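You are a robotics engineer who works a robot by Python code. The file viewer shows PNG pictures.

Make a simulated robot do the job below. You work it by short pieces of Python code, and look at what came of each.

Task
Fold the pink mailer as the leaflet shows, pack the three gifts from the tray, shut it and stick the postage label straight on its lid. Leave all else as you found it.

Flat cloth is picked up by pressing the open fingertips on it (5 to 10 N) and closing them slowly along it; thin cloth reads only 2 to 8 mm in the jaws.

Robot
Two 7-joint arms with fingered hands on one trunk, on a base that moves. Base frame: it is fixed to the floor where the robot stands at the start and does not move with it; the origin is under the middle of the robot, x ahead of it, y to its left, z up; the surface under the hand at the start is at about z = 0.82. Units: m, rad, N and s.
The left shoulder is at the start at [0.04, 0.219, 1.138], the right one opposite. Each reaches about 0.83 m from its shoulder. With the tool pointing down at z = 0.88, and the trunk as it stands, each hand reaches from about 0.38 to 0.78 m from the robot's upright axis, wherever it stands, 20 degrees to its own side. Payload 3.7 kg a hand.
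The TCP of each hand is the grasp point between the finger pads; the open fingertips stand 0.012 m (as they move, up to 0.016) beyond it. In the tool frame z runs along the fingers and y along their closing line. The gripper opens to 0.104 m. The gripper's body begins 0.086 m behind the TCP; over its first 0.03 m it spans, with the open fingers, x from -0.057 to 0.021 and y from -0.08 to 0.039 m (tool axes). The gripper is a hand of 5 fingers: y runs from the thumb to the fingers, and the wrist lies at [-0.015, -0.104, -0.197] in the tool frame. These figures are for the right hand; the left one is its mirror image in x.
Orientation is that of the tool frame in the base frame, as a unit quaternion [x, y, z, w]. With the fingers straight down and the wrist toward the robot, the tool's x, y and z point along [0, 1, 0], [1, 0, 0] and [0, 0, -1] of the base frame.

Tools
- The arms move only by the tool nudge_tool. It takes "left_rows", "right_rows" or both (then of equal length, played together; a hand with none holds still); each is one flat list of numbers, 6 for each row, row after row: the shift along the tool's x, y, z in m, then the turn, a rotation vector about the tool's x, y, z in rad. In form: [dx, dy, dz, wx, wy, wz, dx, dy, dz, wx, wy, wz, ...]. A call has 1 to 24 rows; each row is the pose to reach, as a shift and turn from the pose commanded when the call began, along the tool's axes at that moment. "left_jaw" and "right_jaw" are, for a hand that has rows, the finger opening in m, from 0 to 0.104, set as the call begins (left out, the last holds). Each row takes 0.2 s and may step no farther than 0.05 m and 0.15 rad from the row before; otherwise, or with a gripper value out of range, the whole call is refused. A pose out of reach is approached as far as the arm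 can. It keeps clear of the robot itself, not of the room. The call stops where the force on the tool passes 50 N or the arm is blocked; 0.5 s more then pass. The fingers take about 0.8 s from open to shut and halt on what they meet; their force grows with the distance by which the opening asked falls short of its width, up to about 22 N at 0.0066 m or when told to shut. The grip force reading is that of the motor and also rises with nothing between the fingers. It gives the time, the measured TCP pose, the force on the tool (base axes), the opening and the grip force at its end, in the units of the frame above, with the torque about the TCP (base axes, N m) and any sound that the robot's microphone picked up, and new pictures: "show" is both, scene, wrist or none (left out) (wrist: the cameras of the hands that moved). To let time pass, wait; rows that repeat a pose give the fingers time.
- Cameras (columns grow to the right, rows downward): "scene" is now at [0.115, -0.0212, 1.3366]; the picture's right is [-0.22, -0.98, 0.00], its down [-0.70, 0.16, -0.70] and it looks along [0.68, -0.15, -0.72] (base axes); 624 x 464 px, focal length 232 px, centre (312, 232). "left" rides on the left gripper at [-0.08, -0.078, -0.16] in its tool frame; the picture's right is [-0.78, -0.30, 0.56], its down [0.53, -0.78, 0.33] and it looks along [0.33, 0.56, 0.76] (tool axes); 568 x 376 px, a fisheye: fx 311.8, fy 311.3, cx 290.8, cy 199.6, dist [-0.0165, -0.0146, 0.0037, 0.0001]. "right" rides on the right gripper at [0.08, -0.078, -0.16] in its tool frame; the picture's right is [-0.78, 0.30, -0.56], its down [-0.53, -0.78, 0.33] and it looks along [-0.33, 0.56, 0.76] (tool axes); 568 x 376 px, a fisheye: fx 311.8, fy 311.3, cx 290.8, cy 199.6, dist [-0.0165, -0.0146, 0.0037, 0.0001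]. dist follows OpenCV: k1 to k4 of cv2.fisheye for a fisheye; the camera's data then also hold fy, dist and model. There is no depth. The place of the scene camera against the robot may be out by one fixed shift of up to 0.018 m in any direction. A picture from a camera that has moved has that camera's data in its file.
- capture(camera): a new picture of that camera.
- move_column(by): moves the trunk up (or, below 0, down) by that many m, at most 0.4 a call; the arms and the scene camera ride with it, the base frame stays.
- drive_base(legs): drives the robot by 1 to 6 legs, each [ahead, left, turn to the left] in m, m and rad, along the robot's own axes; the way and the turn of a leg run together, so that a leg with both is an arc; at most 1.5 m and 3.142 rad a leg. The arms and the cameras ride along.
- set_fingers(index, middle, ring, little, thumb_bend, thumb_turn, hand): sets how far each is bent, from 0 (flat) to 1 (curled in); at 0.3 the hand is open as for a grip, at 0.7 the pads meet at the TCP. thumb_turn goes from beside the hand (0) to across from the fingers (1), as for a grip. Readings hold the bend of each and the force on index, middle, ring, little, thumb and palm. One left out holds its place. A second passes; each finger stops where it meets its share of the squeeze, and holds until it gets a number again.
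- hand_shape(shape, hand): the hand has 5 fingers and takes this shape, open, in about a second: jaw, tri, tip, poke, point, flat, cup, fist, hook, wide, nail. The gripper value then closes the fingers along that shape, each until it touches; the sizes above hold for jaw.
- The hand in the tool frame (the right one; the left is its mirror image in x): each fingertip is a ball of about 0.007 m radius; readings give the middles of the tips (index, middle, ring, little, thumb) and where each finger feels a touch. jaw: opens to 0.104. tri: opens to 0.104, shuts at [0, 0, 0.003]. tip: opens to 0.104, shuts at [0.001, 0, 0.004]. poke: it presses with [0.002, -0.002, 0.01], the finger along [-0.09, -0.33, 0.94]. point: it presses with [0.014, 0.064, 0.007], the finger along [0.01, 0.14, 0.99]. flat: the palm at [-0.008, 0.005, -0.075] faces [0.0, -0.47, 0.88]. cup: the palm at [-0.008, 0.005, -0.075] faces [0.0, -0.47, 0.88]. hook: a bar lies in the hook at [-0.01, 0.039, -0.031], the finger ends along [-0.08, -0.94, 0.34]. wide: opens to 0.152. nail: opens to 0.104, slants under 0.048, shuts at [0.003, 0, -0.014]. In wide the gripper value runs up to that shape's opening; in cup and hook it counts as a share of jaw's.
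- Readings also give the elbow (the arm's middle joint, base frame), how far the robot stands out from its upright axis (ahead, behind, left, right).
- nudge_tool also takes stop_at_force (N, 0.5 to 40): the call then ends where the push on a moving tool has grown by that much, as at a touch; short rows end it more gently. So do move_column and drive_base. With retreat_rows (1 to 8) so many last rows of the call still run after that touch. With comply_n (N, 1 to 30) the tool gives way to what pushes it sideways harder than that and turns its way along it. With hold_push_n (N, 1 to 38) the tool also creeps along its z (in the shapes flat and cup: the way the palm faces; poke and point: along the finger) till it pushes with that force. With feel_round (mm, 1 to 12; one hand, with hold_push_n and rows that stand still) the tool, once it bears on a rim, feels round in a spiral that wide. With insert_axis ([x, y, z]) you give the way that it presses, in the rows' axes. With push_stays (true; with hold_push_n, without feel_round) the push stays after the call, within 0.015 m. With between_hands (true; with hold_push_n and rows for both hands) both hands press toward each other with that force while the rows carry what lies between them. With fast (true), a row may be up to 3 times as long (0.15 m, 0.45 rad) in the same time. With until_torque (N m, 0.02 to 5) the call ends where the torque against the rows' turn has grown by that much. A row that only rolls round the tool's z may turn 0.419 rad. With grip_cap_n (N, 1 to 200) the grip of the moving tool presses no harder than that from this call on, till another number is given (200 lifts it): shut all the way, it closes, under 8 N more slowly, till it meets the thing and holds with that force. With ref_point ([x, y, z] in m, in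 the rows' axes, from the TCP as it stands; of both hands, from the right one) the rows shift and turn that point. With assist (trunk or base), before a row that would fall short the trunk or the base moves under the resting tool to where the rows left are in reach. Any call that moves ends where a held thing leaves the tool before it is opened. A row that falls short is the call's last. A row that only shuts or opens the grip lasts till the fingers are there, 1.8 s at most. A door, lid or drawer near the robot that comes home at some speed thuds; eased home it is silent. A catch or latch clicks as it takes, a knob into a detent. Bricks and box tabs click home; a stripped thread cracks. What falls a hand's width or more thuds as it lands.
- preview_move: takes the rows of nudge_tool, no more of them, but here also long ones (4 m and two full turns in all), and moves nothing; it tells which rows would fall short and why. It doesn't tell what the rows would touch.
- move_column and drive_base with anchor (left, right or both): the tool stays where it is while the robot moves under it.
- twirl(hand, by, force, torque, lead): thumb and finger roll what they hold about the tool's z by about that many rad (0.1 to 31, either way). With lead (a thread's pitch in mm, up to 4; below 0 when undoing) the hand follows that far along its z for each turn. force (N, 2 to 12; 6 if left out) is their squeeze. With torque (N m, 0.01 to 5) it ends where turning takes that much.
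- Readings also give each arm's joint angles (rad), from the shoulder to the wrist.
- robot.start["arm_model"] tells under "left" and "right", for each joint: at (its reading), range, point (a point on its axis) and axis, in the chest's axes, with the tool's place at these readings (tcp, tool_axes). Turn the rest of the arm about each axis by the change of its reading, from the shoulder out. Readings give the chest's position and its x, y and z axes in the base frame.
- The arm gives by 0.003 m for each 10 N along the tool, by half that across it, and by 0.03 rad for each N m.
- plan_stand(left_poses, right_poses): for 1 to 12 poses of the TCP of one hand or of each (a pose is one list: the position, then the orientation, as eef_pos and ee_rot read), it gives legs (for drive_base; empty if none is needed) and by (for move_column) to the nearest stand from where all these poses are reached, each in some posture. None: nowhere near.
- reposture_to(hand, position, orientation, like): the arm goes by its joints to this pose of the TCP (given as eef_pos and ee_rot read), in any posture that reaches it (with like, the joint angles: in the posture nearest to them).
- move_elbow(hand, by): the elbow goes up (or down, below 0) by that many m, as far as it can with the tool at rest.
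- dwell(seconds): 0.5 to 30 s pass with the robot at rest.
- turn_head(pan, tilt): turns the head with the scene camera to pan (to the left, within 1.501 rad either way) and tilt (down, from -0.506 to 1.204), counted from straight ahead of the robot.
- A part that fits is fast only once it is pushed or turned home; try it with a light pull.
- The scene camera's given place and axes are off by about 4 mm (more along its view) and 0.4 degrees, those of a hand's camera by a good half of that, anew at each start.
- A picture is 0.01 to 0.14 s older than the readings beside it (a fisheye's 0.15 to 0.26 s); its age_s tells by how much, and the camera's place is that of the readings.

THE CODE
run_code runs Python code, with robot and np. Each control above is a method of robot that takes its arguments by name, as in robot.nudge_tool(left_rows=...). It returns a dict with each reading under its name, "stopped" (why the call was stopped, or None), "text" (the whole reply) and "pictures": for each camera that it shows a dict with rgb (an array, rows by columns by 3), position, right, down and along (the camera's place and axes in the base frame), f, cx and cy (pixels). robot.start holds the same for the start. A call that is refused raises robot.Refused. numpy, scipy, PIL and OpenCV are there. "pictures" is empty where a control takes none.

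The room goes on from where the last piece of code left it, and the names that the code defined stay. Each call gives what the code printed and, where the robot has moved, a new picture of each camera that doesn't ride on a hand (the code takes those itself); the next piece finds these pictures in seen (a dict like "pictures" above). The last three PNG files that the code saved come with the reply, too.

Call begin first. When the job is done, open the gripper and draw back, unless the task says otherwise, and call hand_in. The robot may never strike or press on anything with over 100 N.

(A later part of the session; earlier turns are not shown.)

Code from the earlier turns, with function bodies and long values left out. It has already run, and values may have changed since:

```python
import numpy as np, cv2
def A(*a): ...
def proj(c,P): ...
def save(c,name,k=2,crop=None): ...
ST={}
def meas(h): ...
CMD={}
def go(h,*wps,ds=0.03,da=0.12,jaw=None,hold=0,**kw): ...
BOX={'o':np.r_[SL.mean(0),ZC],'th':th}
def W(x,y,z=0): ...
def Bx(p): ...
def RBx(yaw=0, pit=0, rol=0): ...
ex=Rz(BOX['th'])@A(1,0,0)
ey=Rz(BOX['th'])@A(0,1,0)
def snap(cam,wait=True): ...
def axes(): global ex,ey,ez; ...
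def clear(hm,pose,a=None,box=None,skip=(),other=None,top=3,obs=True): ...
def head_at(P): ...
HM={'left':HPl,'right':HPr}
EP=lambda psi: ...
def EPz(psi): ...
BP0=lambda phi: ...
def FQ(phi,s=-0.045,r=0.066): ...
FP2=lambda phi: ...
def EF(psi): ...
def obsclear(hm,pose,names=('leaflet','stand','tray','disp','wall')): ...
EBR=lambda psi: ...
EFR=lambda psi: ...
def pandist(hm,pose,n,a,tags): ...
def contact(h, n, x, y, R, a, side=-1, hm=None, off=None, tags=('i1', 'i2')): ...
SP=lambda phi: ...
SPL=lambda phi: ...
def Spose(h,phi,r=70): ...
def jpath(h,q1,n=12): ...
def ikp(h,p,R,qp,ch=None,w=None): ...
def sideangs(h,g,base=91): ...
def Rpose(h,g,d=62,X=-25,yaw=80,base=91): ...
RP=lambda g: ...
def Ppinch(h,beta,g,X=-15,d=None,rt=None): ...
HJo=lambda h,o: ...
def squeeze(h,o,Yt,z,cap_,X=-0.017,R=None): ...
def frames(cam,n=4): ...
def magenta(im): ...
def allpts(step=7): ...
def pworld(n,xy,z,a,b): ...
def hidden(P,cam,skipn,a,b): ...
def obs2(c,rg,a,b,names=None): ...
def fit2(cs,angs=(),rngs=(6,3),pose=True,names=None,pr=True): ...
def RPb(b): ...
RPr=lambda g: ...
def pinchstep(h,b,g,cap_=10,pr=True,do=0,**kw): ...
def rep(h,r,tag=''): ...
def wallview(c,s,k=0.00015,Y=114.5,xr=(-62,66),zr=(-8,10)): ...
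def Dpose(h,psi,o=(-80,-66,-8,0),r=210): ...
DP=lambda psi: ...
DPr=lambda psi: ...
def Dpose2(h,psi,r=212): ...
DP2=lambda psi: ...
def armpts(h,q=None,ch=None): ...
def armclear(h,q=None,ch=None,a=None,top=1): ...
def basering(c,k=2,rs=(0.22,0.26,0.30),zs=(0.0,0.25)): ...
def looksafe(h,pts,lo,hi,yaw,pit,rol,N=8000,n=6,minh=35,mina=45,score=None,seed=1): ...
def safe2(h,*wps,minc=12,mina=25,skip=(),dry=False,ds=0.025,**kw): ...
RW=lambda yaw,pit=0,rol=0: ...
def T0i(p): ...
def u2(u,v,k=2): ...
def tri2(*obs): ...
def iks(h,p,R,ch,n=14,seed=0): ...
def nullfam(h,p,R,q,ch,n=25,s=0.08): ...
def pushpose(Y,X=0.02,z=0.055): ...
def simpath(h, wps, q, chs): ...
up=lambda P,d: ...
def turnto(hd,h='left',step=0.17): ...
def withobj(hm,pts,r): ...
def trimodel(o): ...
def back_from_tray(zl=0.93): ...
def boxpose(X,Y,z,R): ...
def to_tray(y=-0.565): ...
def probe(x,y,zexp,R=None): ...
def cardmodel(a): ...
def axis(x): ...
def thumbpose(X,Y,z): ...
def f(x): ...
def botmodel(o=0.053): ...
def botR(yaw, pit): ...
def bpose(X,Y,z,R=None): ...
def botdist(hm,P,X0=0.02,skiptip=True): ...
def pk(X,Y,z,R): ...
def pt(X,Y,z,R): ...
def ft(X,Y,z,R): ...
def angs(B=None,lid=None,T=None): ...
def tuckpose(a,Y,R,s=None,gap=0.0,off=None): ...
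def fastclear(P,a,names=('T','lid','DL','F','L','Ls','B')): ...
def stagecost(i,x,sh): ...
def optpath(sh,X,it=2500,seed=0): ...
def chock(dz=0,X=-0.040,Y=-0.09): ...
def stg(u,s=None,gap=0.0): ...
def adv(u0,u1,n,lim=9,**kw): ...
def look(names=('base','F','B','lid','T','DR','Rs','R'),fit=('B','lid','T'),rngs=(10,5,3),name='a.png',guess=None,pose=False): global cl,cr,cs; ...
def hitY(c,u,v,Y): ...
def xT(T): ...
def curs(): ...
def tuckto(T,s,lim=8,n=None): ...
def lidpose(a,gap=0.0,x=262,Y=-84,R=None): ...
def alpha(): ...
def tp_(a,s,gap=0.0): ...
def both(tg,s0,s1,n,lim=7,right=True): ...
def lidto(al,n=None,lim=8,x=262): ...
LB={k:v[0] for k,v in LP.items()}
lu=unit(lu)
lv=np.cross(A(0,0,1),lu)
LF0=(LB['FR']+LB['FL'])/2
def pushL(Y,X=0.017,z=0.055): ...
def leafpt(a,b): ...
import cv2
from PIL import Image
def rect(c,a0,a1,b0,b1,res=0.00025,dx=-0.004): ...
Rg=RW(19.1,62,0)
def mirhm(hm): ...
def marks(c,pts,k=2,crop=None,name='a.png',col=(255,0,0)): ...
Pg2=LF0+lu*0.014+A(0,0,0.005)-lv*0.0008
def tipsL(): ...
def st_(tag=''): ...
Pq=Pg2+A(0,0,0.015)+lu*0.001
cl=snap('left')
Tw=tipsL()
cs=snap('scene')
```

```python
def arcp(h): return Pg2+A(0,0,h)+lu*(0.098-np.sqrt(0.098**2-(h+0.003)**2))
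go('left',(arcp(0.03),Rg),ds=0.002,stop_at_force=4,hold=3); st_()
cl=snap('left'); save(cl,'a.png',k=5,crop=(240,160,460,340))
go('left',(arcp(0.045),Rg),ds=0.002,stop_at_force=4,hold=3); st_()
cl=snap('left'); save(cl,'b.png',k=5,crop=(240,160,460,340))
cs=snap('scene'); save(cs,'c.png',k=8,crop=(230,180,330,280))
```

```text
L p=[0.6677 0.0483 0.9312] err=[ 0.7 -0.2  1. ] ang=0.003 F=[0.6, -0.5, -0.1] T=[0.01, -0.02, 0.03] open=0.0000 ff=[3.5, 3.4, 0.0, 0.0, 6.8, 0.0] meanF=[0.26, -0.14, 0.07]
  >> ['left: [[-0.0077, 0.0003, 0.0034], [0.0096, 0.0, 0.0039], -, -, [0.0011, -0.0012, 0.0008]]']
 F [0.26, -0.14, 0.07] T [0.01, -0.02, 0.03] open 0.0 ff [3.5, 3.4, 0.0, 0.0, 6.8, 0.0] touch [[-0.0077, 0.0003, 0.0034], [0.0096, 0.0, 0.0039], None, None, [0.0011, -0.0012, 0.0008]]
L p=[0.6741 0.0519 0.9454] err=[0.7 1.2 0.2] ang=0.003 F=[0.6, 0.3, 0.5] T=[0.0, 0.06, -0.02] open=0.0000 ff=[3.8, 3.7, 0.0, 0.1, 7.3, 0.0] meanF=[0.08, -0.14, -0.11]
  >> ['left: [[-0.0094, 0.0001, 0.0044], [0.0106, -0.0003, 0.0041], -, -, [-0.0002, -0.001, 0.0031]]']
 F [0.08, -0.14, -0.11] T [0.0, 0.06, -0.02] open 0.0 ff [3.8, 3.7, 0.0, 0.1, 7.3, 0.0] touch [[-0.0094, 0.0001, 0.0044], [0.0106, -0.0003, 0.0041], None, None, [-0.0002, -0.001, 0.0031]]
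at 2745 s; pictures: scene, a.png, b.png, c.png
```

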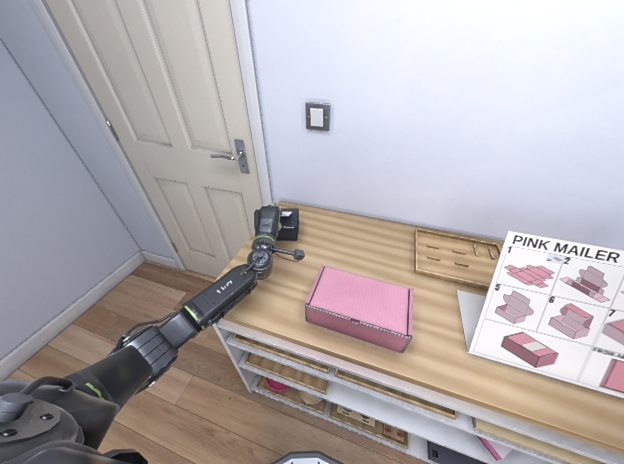

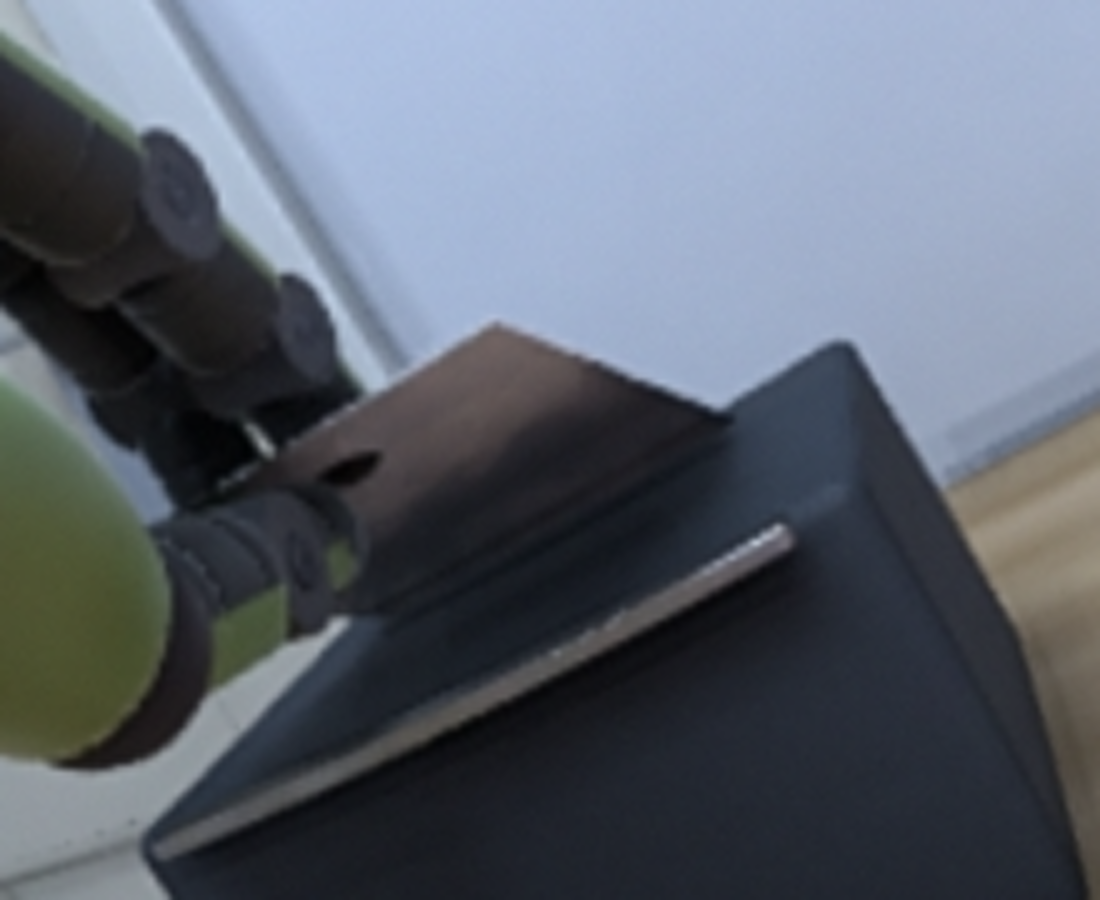

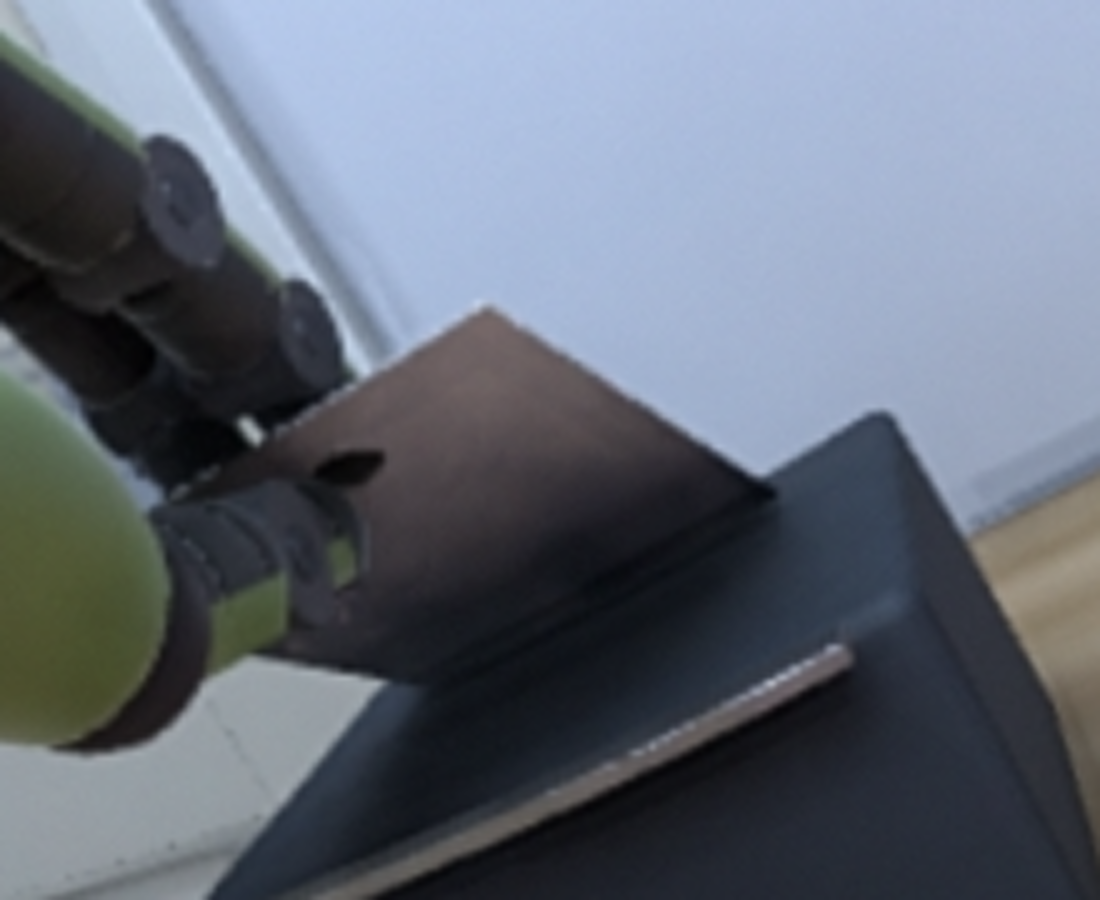

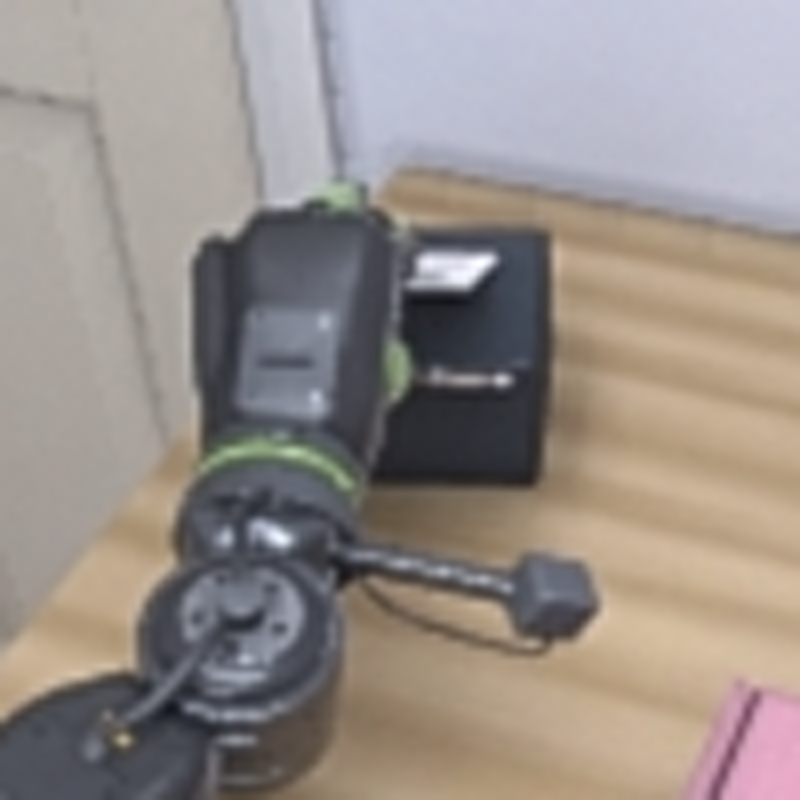

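```python
Pq=arcp(0.045)+A(0,0,0.025)+lu*0.003
go('left',(Pq,Rg),ds=0.002,stop_at_force=4,hold=3); st_()
cl=snap('left'); save(cl,'a.png',k=5,crop=(240,160,460,340))
cs=snap('scene'); save(cs,'c.png',k=8,crop=(230,170,330,270))
```

```text
L p=[0.6784 0.052  0.9701] err=[ 2.1  0.3 -0.1] ang=0.004 F=[0.0, 0.4, -0.5] T=[0.02, 0.0, 0.04] open=0.0000 ff=[4.0, 4.0, 0.0, 0.0, 8.0, 0.1] meanF=[-0.12, -0.42, -0.06]
  >> ['left: [[-0.0094, 0.0, 0.0039], [0.0097, -0.0003, 0.003], -, -, [0.0002, -0.0021, 0.0026]]']
 F [-0.12, -0.42, -0.06] T [0.02, 0.0, 0.04] open 0.0 ff [4.0, 4.0, 0.0, 0.0, 8.0, 0.1] touch [[-0.0094, 0.0, 0.0039], [0.0097, -0.0003, 0.003], None, None, [0.0002, -0.0021, 0.0026]]
at 2750 s; pictures: scene, a.png, c.png
```

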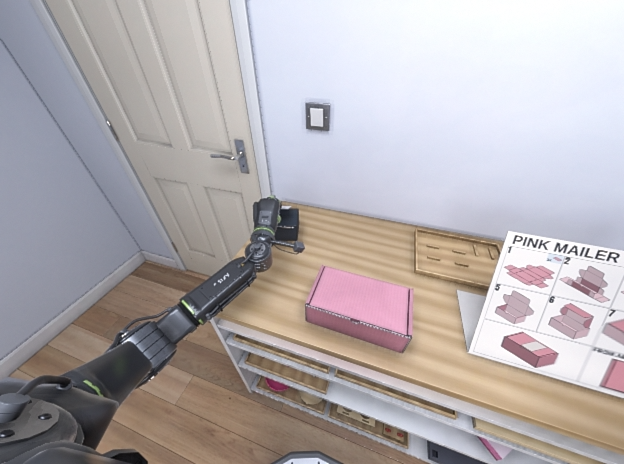

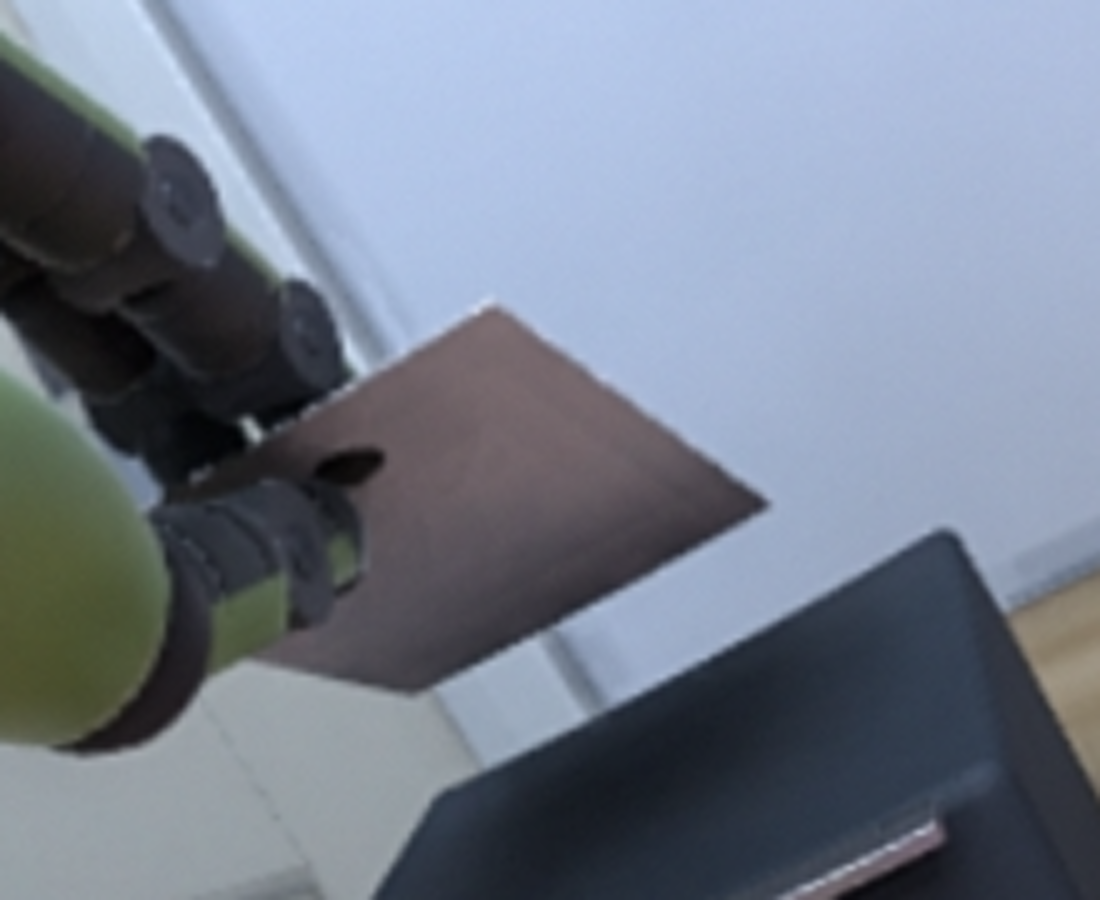

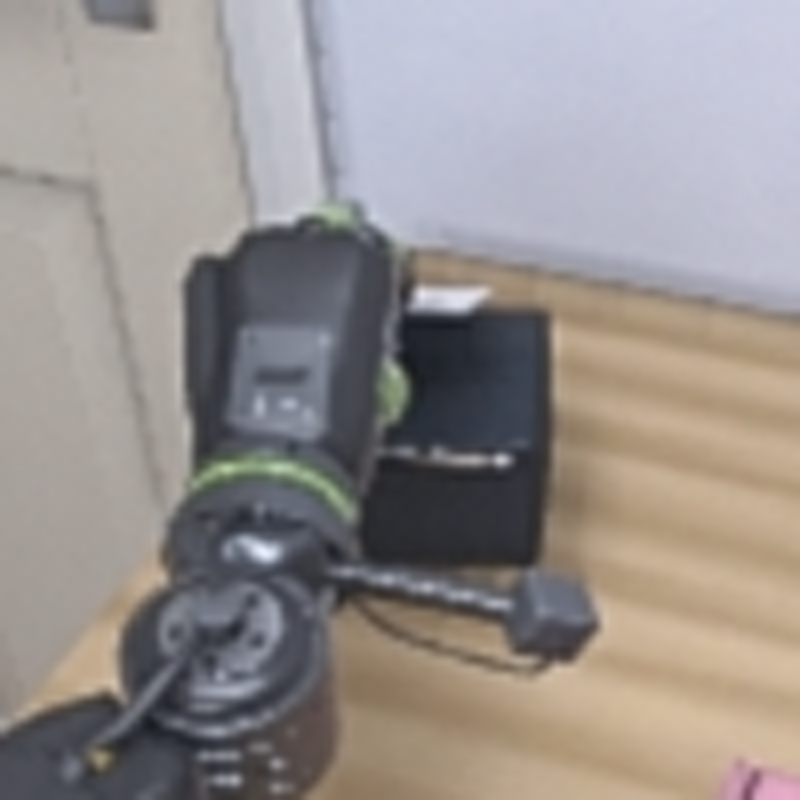

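```python
from scipy.optimize import least_squares as lsq
from scipy.spatial.transform import Rotation as Rot
LW,LL=0.0752,0.113
def labcorn(x):  # in tool frame: near edge centre + rotation
    Rr=Rot.from_rotvec(x[3:6]).as_matrix()
    return {k:x[:3]+Rr@A(sx*LW/2,0,sz*LL) for k,(sx,sz) in dict(NR=(-1,0),NL=(1,0),FR=(-1,1),FL=(1,1)).items()}
def pj(c,p): return np.array(proj(c,np.array(p))).ravel()[:2]
def labfit(c,obs,Pm,Rm):
    def res(x):
        C=labcorn(x); r=[]
        for k,uv in obs.items(): r+=list(pj(c,Pm+Rm@C[k])-np.array(uv))
        r+=list((x-np.array([0,0,-0.013,0,0,0]))/np.array([0.004,0.002,0.004,0.2,0.1,0.1]))
        return r
    s=lsq(res,np.array([0,0,-0.013,0,0,0]),x_scale=[.001]*3+[.01]*3)
    return s.x,s.fun
def cp(u,v,k,crop): return (u/k+crop[0]-0.5,v/k+crop[1]-0.5)
crp=(240,160)
Pm,Rm=meas('left')
xl,fun=labfit(cl,dict(NR=cp(492,302,5,crp),FR=cp(773,504,5,crp),FL=cp(412,694,5,crp)),Pm,Rm)
print(np.round(xl[:3]*1000,1),np.round(np.degrees(xl[3:]),1),np.round(fun,2))
C=labcorn(xl)
lpts=np.array([C['NR']*(1-a)*(1-b)+C['NL']*a*(1-b)+C['FR']*(1-a)*b+C['FL']*a*b for a in np.linspace(0,1,4) for b in np.linspace(0,1,6)])
go('left',CMD['left'],hold=1)
HT0=trimodel(0.0)
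HM['left']=withobj(HT0,lpts,0.002)
Rh=RW(1.5,70,0)
safe2('left',(A(0.66,0.045,1.0),Rg),(A(0.55,-0.02,1.02),RW(14,65,0)),(A(0.45,-0.16,1.02),RW(5,70,0)),(A(0.43,-0.295,1.0),Rh),dry=True)
```

```text
[  1.   -1.2 -12. ] [2.  0.5 0.6] [-0.03 -0.18 -0.18  0.21  0.17 -0.2   0.26 -0.61  0.25  0.18  0.08  0.11]
L p=[0.6783 0.052  0.9699] err=[ 2.   0.3 -0.3] ang=0.002 F=[-0.6, 0.1, -0.5] T=[0.0, 0.01, -0.03] open=0.0000 ff=[3.8, 4.1, 0.0, 0.1, 8.0, 0.0] meanF=[0.08, -0.1, -0.45]
  >> ['left: [[-0.0084, 0.0003, 0.0038], [0.0093, 0.0, 0.0023], -, -, [0.0002, -0.0006, 0.0031]]']
hand (35.6, 'obj', 'disp') arm (104.0, 'fore', 'L') every row is in reach
at 2750 s; pictures: scene
```

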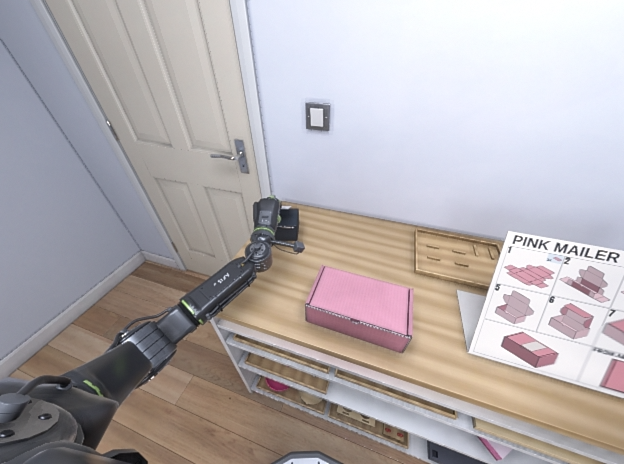

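```python
safe2('left',(A(0.66,0.045,1.0),Rg),(A(0.55,-0.02,1.02),RW(14,65,0)),(A(0.47,-0.08,1.02),RW(8,68,0)),ds=0.015)
st_()
axes()
tR=np.array(ST['right_fingertips'])[0]; print(tR)
def Rpress(X,Y,z,yaw=90,pit=-8,rol=0):
    R=RBx(yaw,pit,rol)
    return (W(X,Y,z)-R@tR,R)
hov=Rpress(0.045,-0.09,0.16)
print(hov[0])
safe2('right',(A(0.36,-0.60,1.05),RW(45,-5,0)),(A(0.46,-0.50,1.02),RW(80,-8,0)),hov,dry=True)
```

```text
ok hand (35.6, 'obj', 'disp') arm planned (104.0, 'fore', 'L') now (145.0, 'fore', 'F')
 F None T [0.04, 0.03, 0.01] open 0.0002 ff [4.0, 4.0, 0.1, 0.1, 7.9, 0.0] touch [[-0.0077, 0.0001, 0.0031], [0.0091, 0.0009, 0.0028], None, None, [-0.0001, -0.0009, 0.0018]]
[ 0.0113  0.0964 -0.024 ]
[ 0.5395 -0.462   0.9716]
hand (53.3, 'wrist0', 'leaflet') arm (73.1, 'fore', 'leaflet') every row is in reach
at 2758 s; pictures: scene
```

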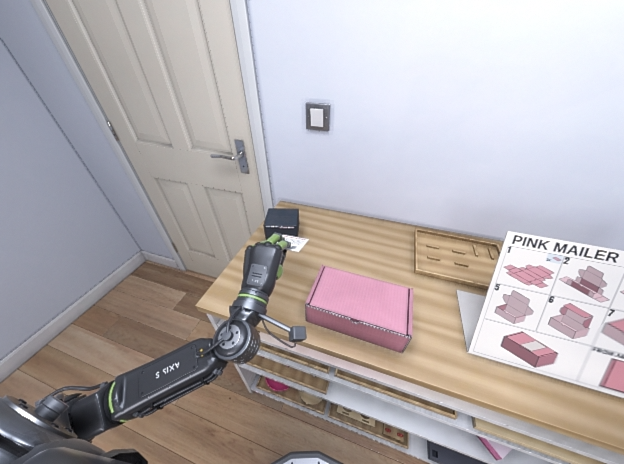

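```python
hov=Rpress(0.03,-0.11,0.16,yaw=75)
safe2('right',(A(0.36,-0.60,1.05),RW(45,-5,0)),hov,mina=60,minc=40)
head_at(W(0,0,0.08))
cr=snap('right'); cs=snap('scene'); cl=snap('left')
save(cr,'a.png',k=2); save(cs,'b.png',k=6,crop=(230,170,400,300)); save(cl,'c.png',k=2)
```

```text
ok hand (62.3, 'l1', 'leaflet') arm planned (118.0, 'fore', 'leaflet') now (119.6, 'fore', 'leaflet')
at 2766 s; pictures: scene, a.png, b.png, c.png
```

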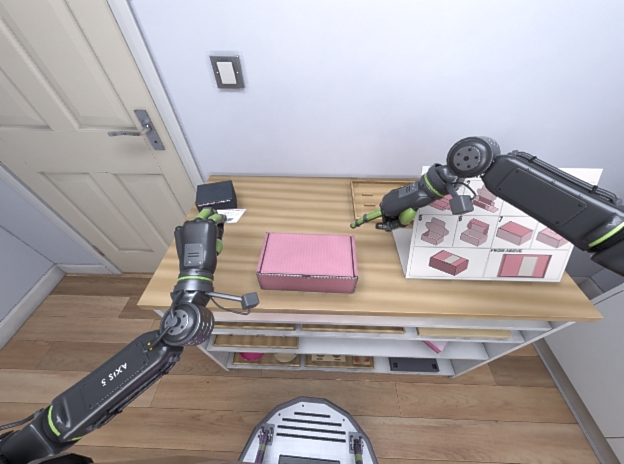

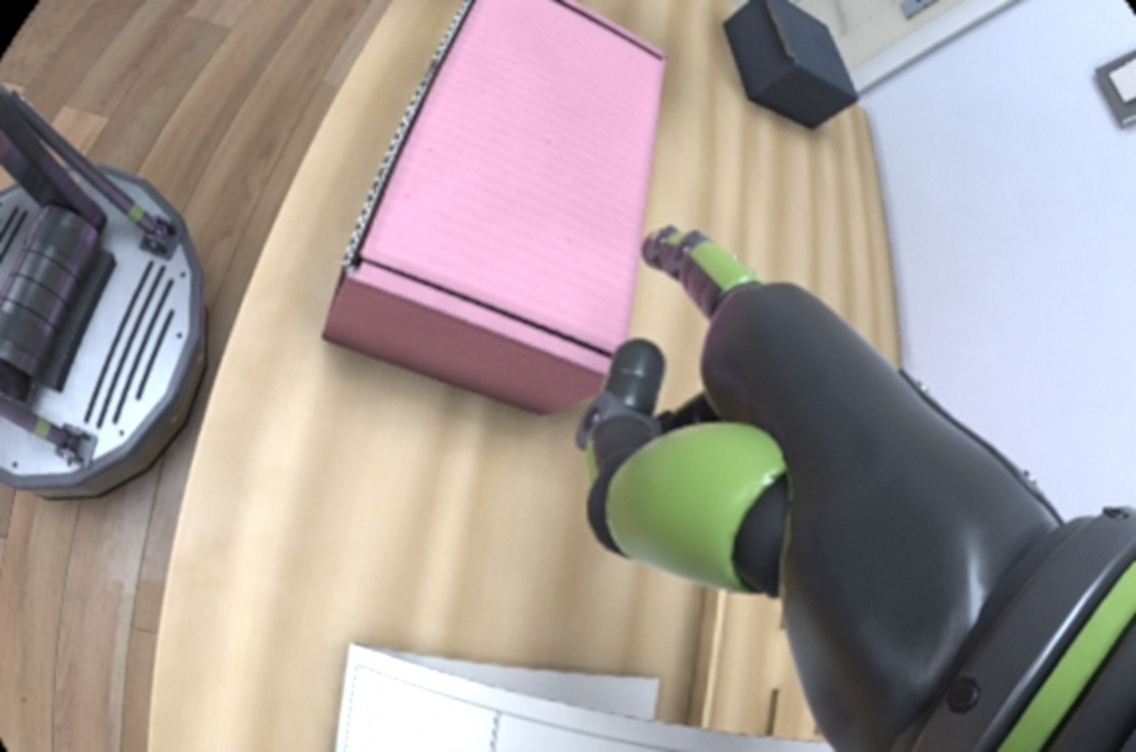

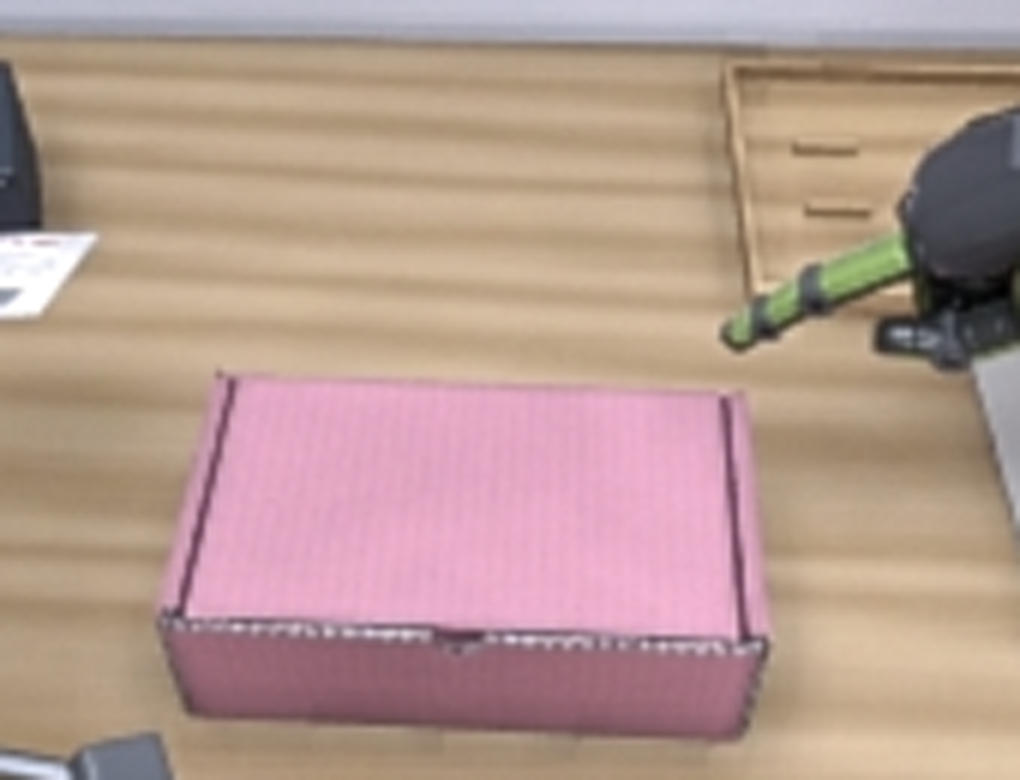

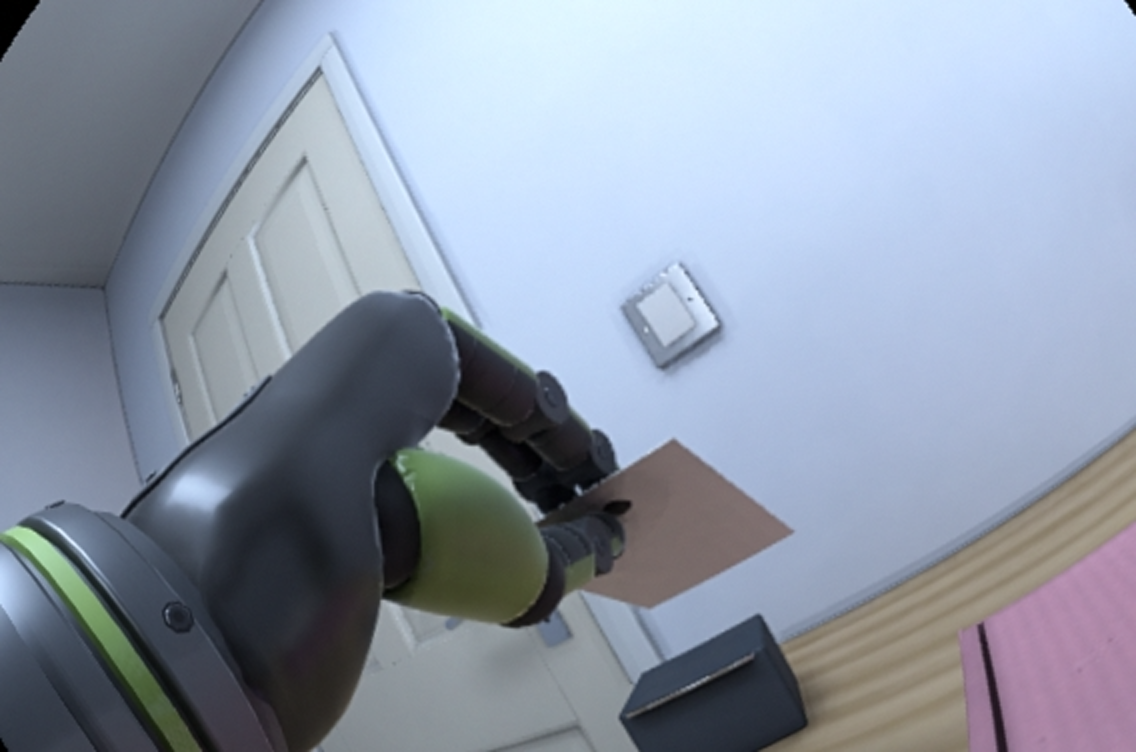

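```python
def borth(c,z,xr=(-0.085,0.085),yr=(-0.14,0.14),res=0.00025):
    xs=np.arange(xr[1],xr[0],-res); ys=np.arange(yr[1],yr[0],-res)
    axes()
    G=BOX['o']+xs[:,None,None]*ex+ys[None,:,None]*ey+z*A(0,0,1)
    uv=np.array(proj(c,G.reshape(-1,3)))
    if uv.shape[0]==2: uv=uv.T
    uv=uv.reshape(len(xs),len(ys),-1).astype(np.float32)
    return cv2.remap(c['rgb'],uv[...,0],uv[...,1],cv2.INTER_CUBIC),xs,ys
def gridsave(im,xs,ys,name,X=(-0.06,-0.03,0,0.03,0.06),Y=(-0.12,-0.06,0,0.06,0.12),rect_=None):
    from PIL import ImageDraw
    I=Image.fromarray(im); d=ImageDraw.Draw(I)
    fx=lambda y:(ys[0]-y)/(ys[0]-ys[1]); fy=lambda x:(xs[0]-x)/(xs[0]-xs[1])
    for x in X:
        for y in Y:
            u,v=fx(y),fy(x); d.line([u-6,v,u+6,v],fill=(0,0,255)); d.line([u,v-6,u,v+6],fill=(0,0,255))
    if rect_ is not None:
        x0,x1,y0,y1=rect_; d.rectangle([fx(y1),fy(x1),fx(y0),fy(x0)],outline=(0,160,0))
    I.save(name)
print(BOX)
im,xs,ys=borth(cr,0.083); gridsave(im,xs,ys,'a.png')
im2,xs,ys=borth(cs,0.083); gridsave(im2,xs,ys,'b.png')
CRa=cr
```

```text
{'o': array([ 0.4789, -0.2745,  0.822 ]), 'th': 1.3}
at 2766 s; pictures: a.png, b.png
```

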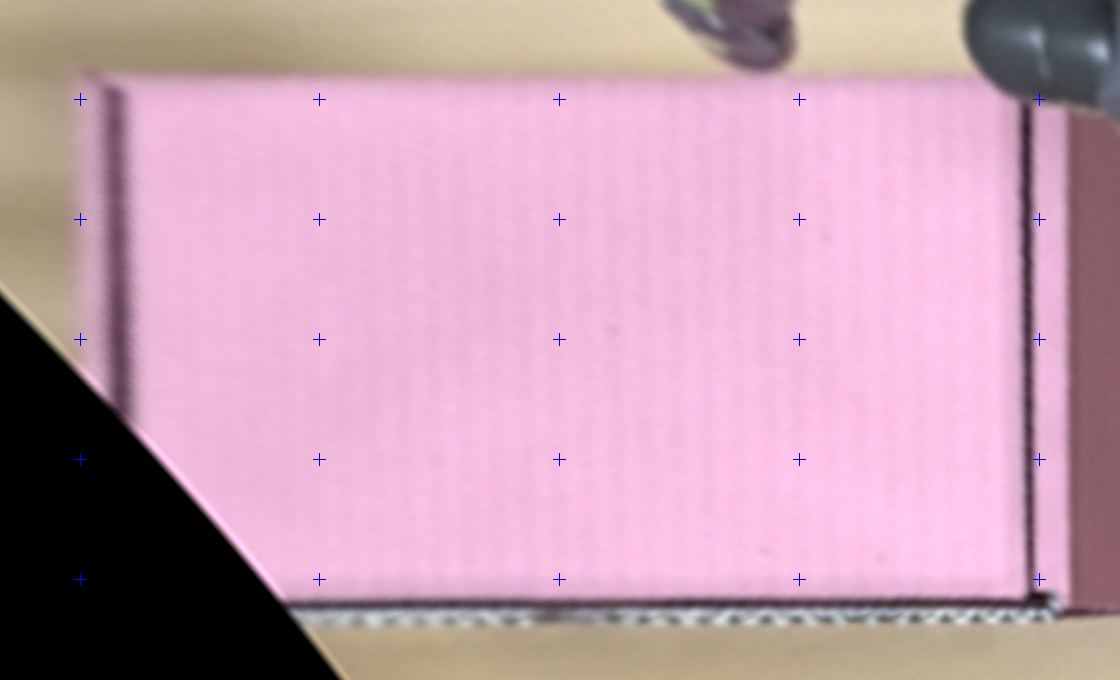

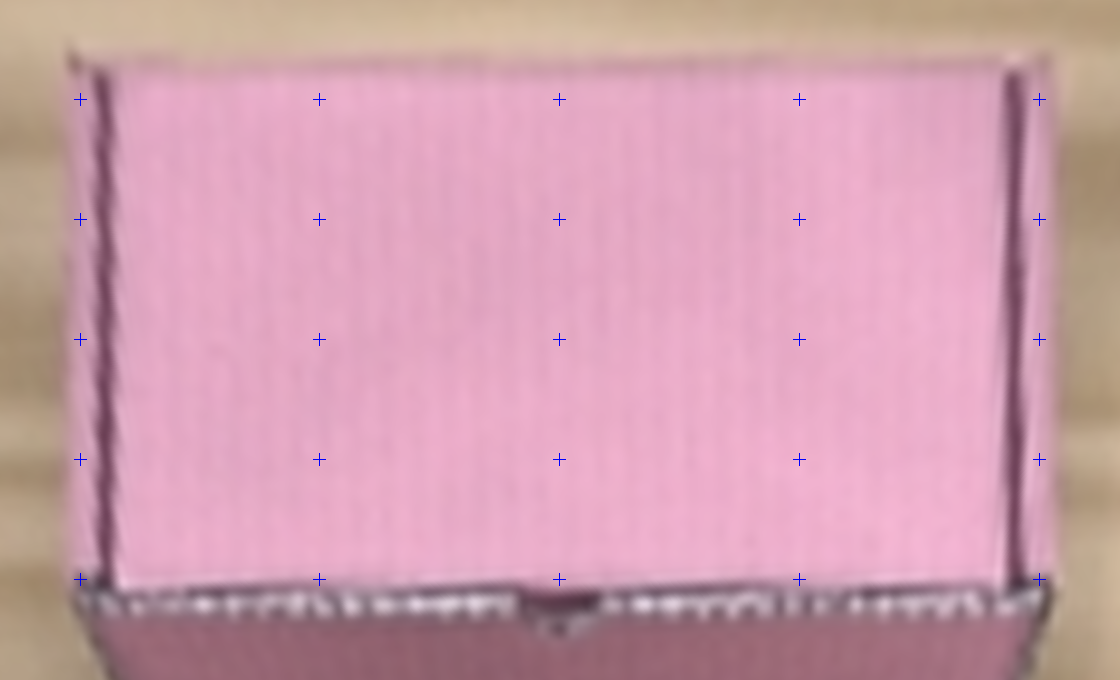

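```python
Pm,Rm=meas('left')
save(cl,'a.png',k=5,crop=(240,160,460,340))
xl,fun=labfit(cl,dict(NR=u2(674,438),FR=u2(795,531),FL=u2(650,607)),Pm,Rm)
print(np.round(xl[:3]*1000,1),np.round(np.degrees(xl[3:]),1),np.round(fun,2))
XT,YT,ZL=0.0556,-0.0226,0.083
def laypose(pit,dz=0.0,dX=0,dY=0,yaw=0,rol=0):
    R=RBx(yaw,pit,rol); C=labcorn(xl); far=(C['FR']+C['FL'])/2
    return (W(XT+dX,YT+dY,ZL+dz)-R@far,R)
for pit in (70,74,77,80):
    p=laypose(pit); print(pit,np.round(Bx(p[0]),4),clear(HT0,p,top=4))
```

```text
[  0.3  -0.3 -12.7] [5.2 0.1 0.4] [-0.01 -0.04 -0.03  0.03  0.02 -0.04  0.08 -0.17  0.08  0.45  0.02  0.06]
70 [-0.0347 -0.0232  0.127 ] [(18.9, 't2', 'lid'), (19.2, 't2', 'F'), (19.6, 't2', 'T'), (81.0, 't2', 'DR')]
74 [-0.0375 -0.0232  0.1206] [(10.3, 't2', 'F'), (10.8, 't2', 'lid'), (11.4, 't2', 'T'), (78.8, 't2', 'DR')]
77 [-0.0393 -0.0232  0.1157] [(3.6, 't2', 'F'), (4.8, 't2', 'lid'), (5.3, 't2', 'T'), (77.6, 't2', 'DR')]
80 [-0.0409 -0.0232  0.1107] [(-2.8, 't2', 'F'), (-1.4, 't2', 'lid'), (-0.7, 't2', 'T'), (71.7, 'wrist0', 'table')]
at 2766 s; pictures: a.png
```

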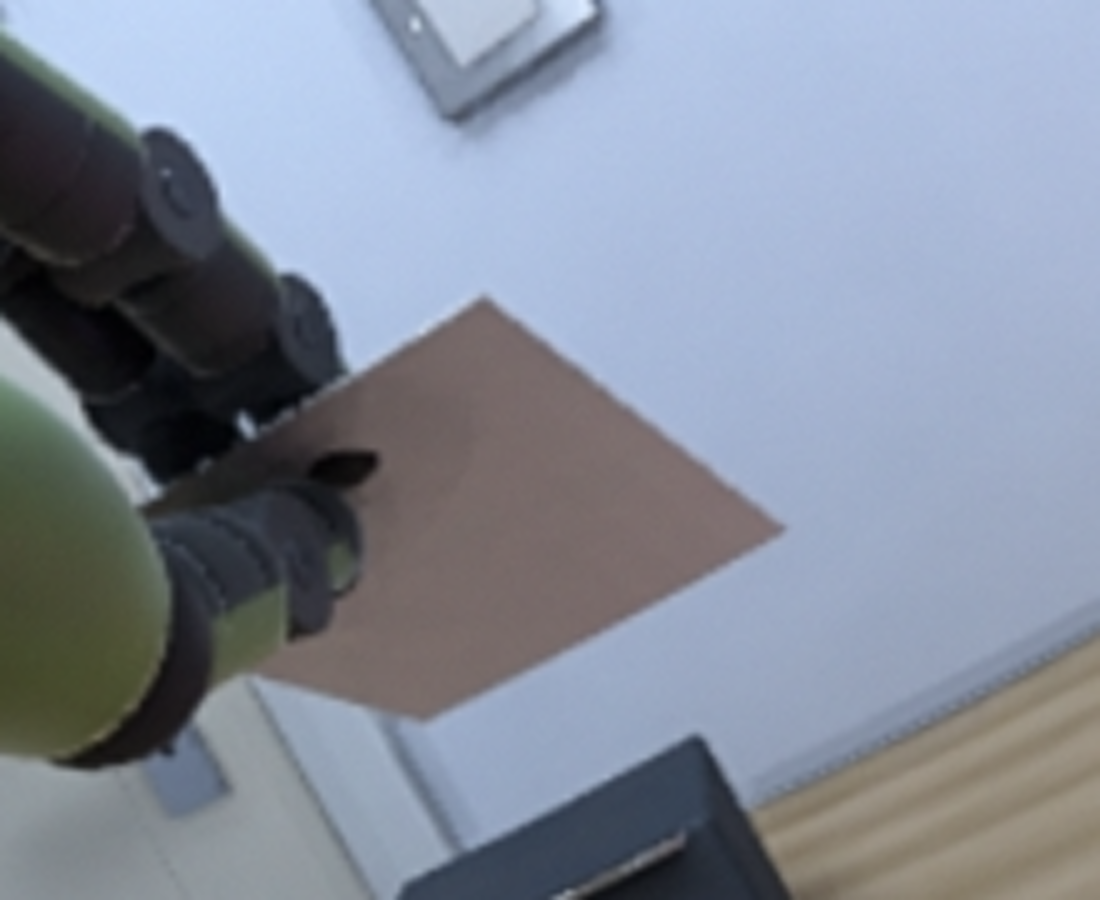

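```python
hp=laypose(72,dz=0.025)
safe2('left',(A(0.45,-0.18,1.02),RW(4,70,0)),laypose(72,dz=0.06),hp,ds=0.012)
go('left',hp,hold=3); st_()
cl=snap('left'); cr=snap('right'); cs=snap('scene')
save(cr,'a.png',k=4,crop=(120,0,400,230)); save(cl,'b.png',k=4,crop=(240,160,520,376)); save(cs,'c.png',k=6,crop=(230,170,400,300))
print(ST['left_joint angles'])
```

```text
ok hand (26.7, 'obj', 'lid') arm planned (131.4, 'fore', 'table') now (133.3, 'fore', 'table')
L p=[ 0.4435 -0.298   0.9695] err=[ 0.2  0.5 -1.3] ang=0.007 F=[-0.3, 0.2, 0.3] T=[0.0, 0.03, 0.0] open=0.0008 ff=[3.5, 3.7, 0.1, 0.1, 7.3, 0.0] meanF=[0.14, 0.24, -0.26]
  >> ['left: [[-0.0084, -0.001, 0.0041], [0.0092, -0.0011, 0.0023], -, -, [0.001, -0.0005, 0.0018]]']
 F [0.14, 0.24, -0.26] T [0.0, 0.03, 0.0] open 0.0008 ff [3.5, 3.7, 0.1, 0.1, 7.3, 0.0] touch [[-0.0084, -0.001, 0.0041], [0.0092, -0.0011, 0.0023], None, None, [0.001, -0.0005, 0.0018]]
[0.068, 0.19, -0.986, 1.932, -1.651, -1.019, 1.494]
at 2776 s; pictures: scene, a.png, b.png, c.png
```

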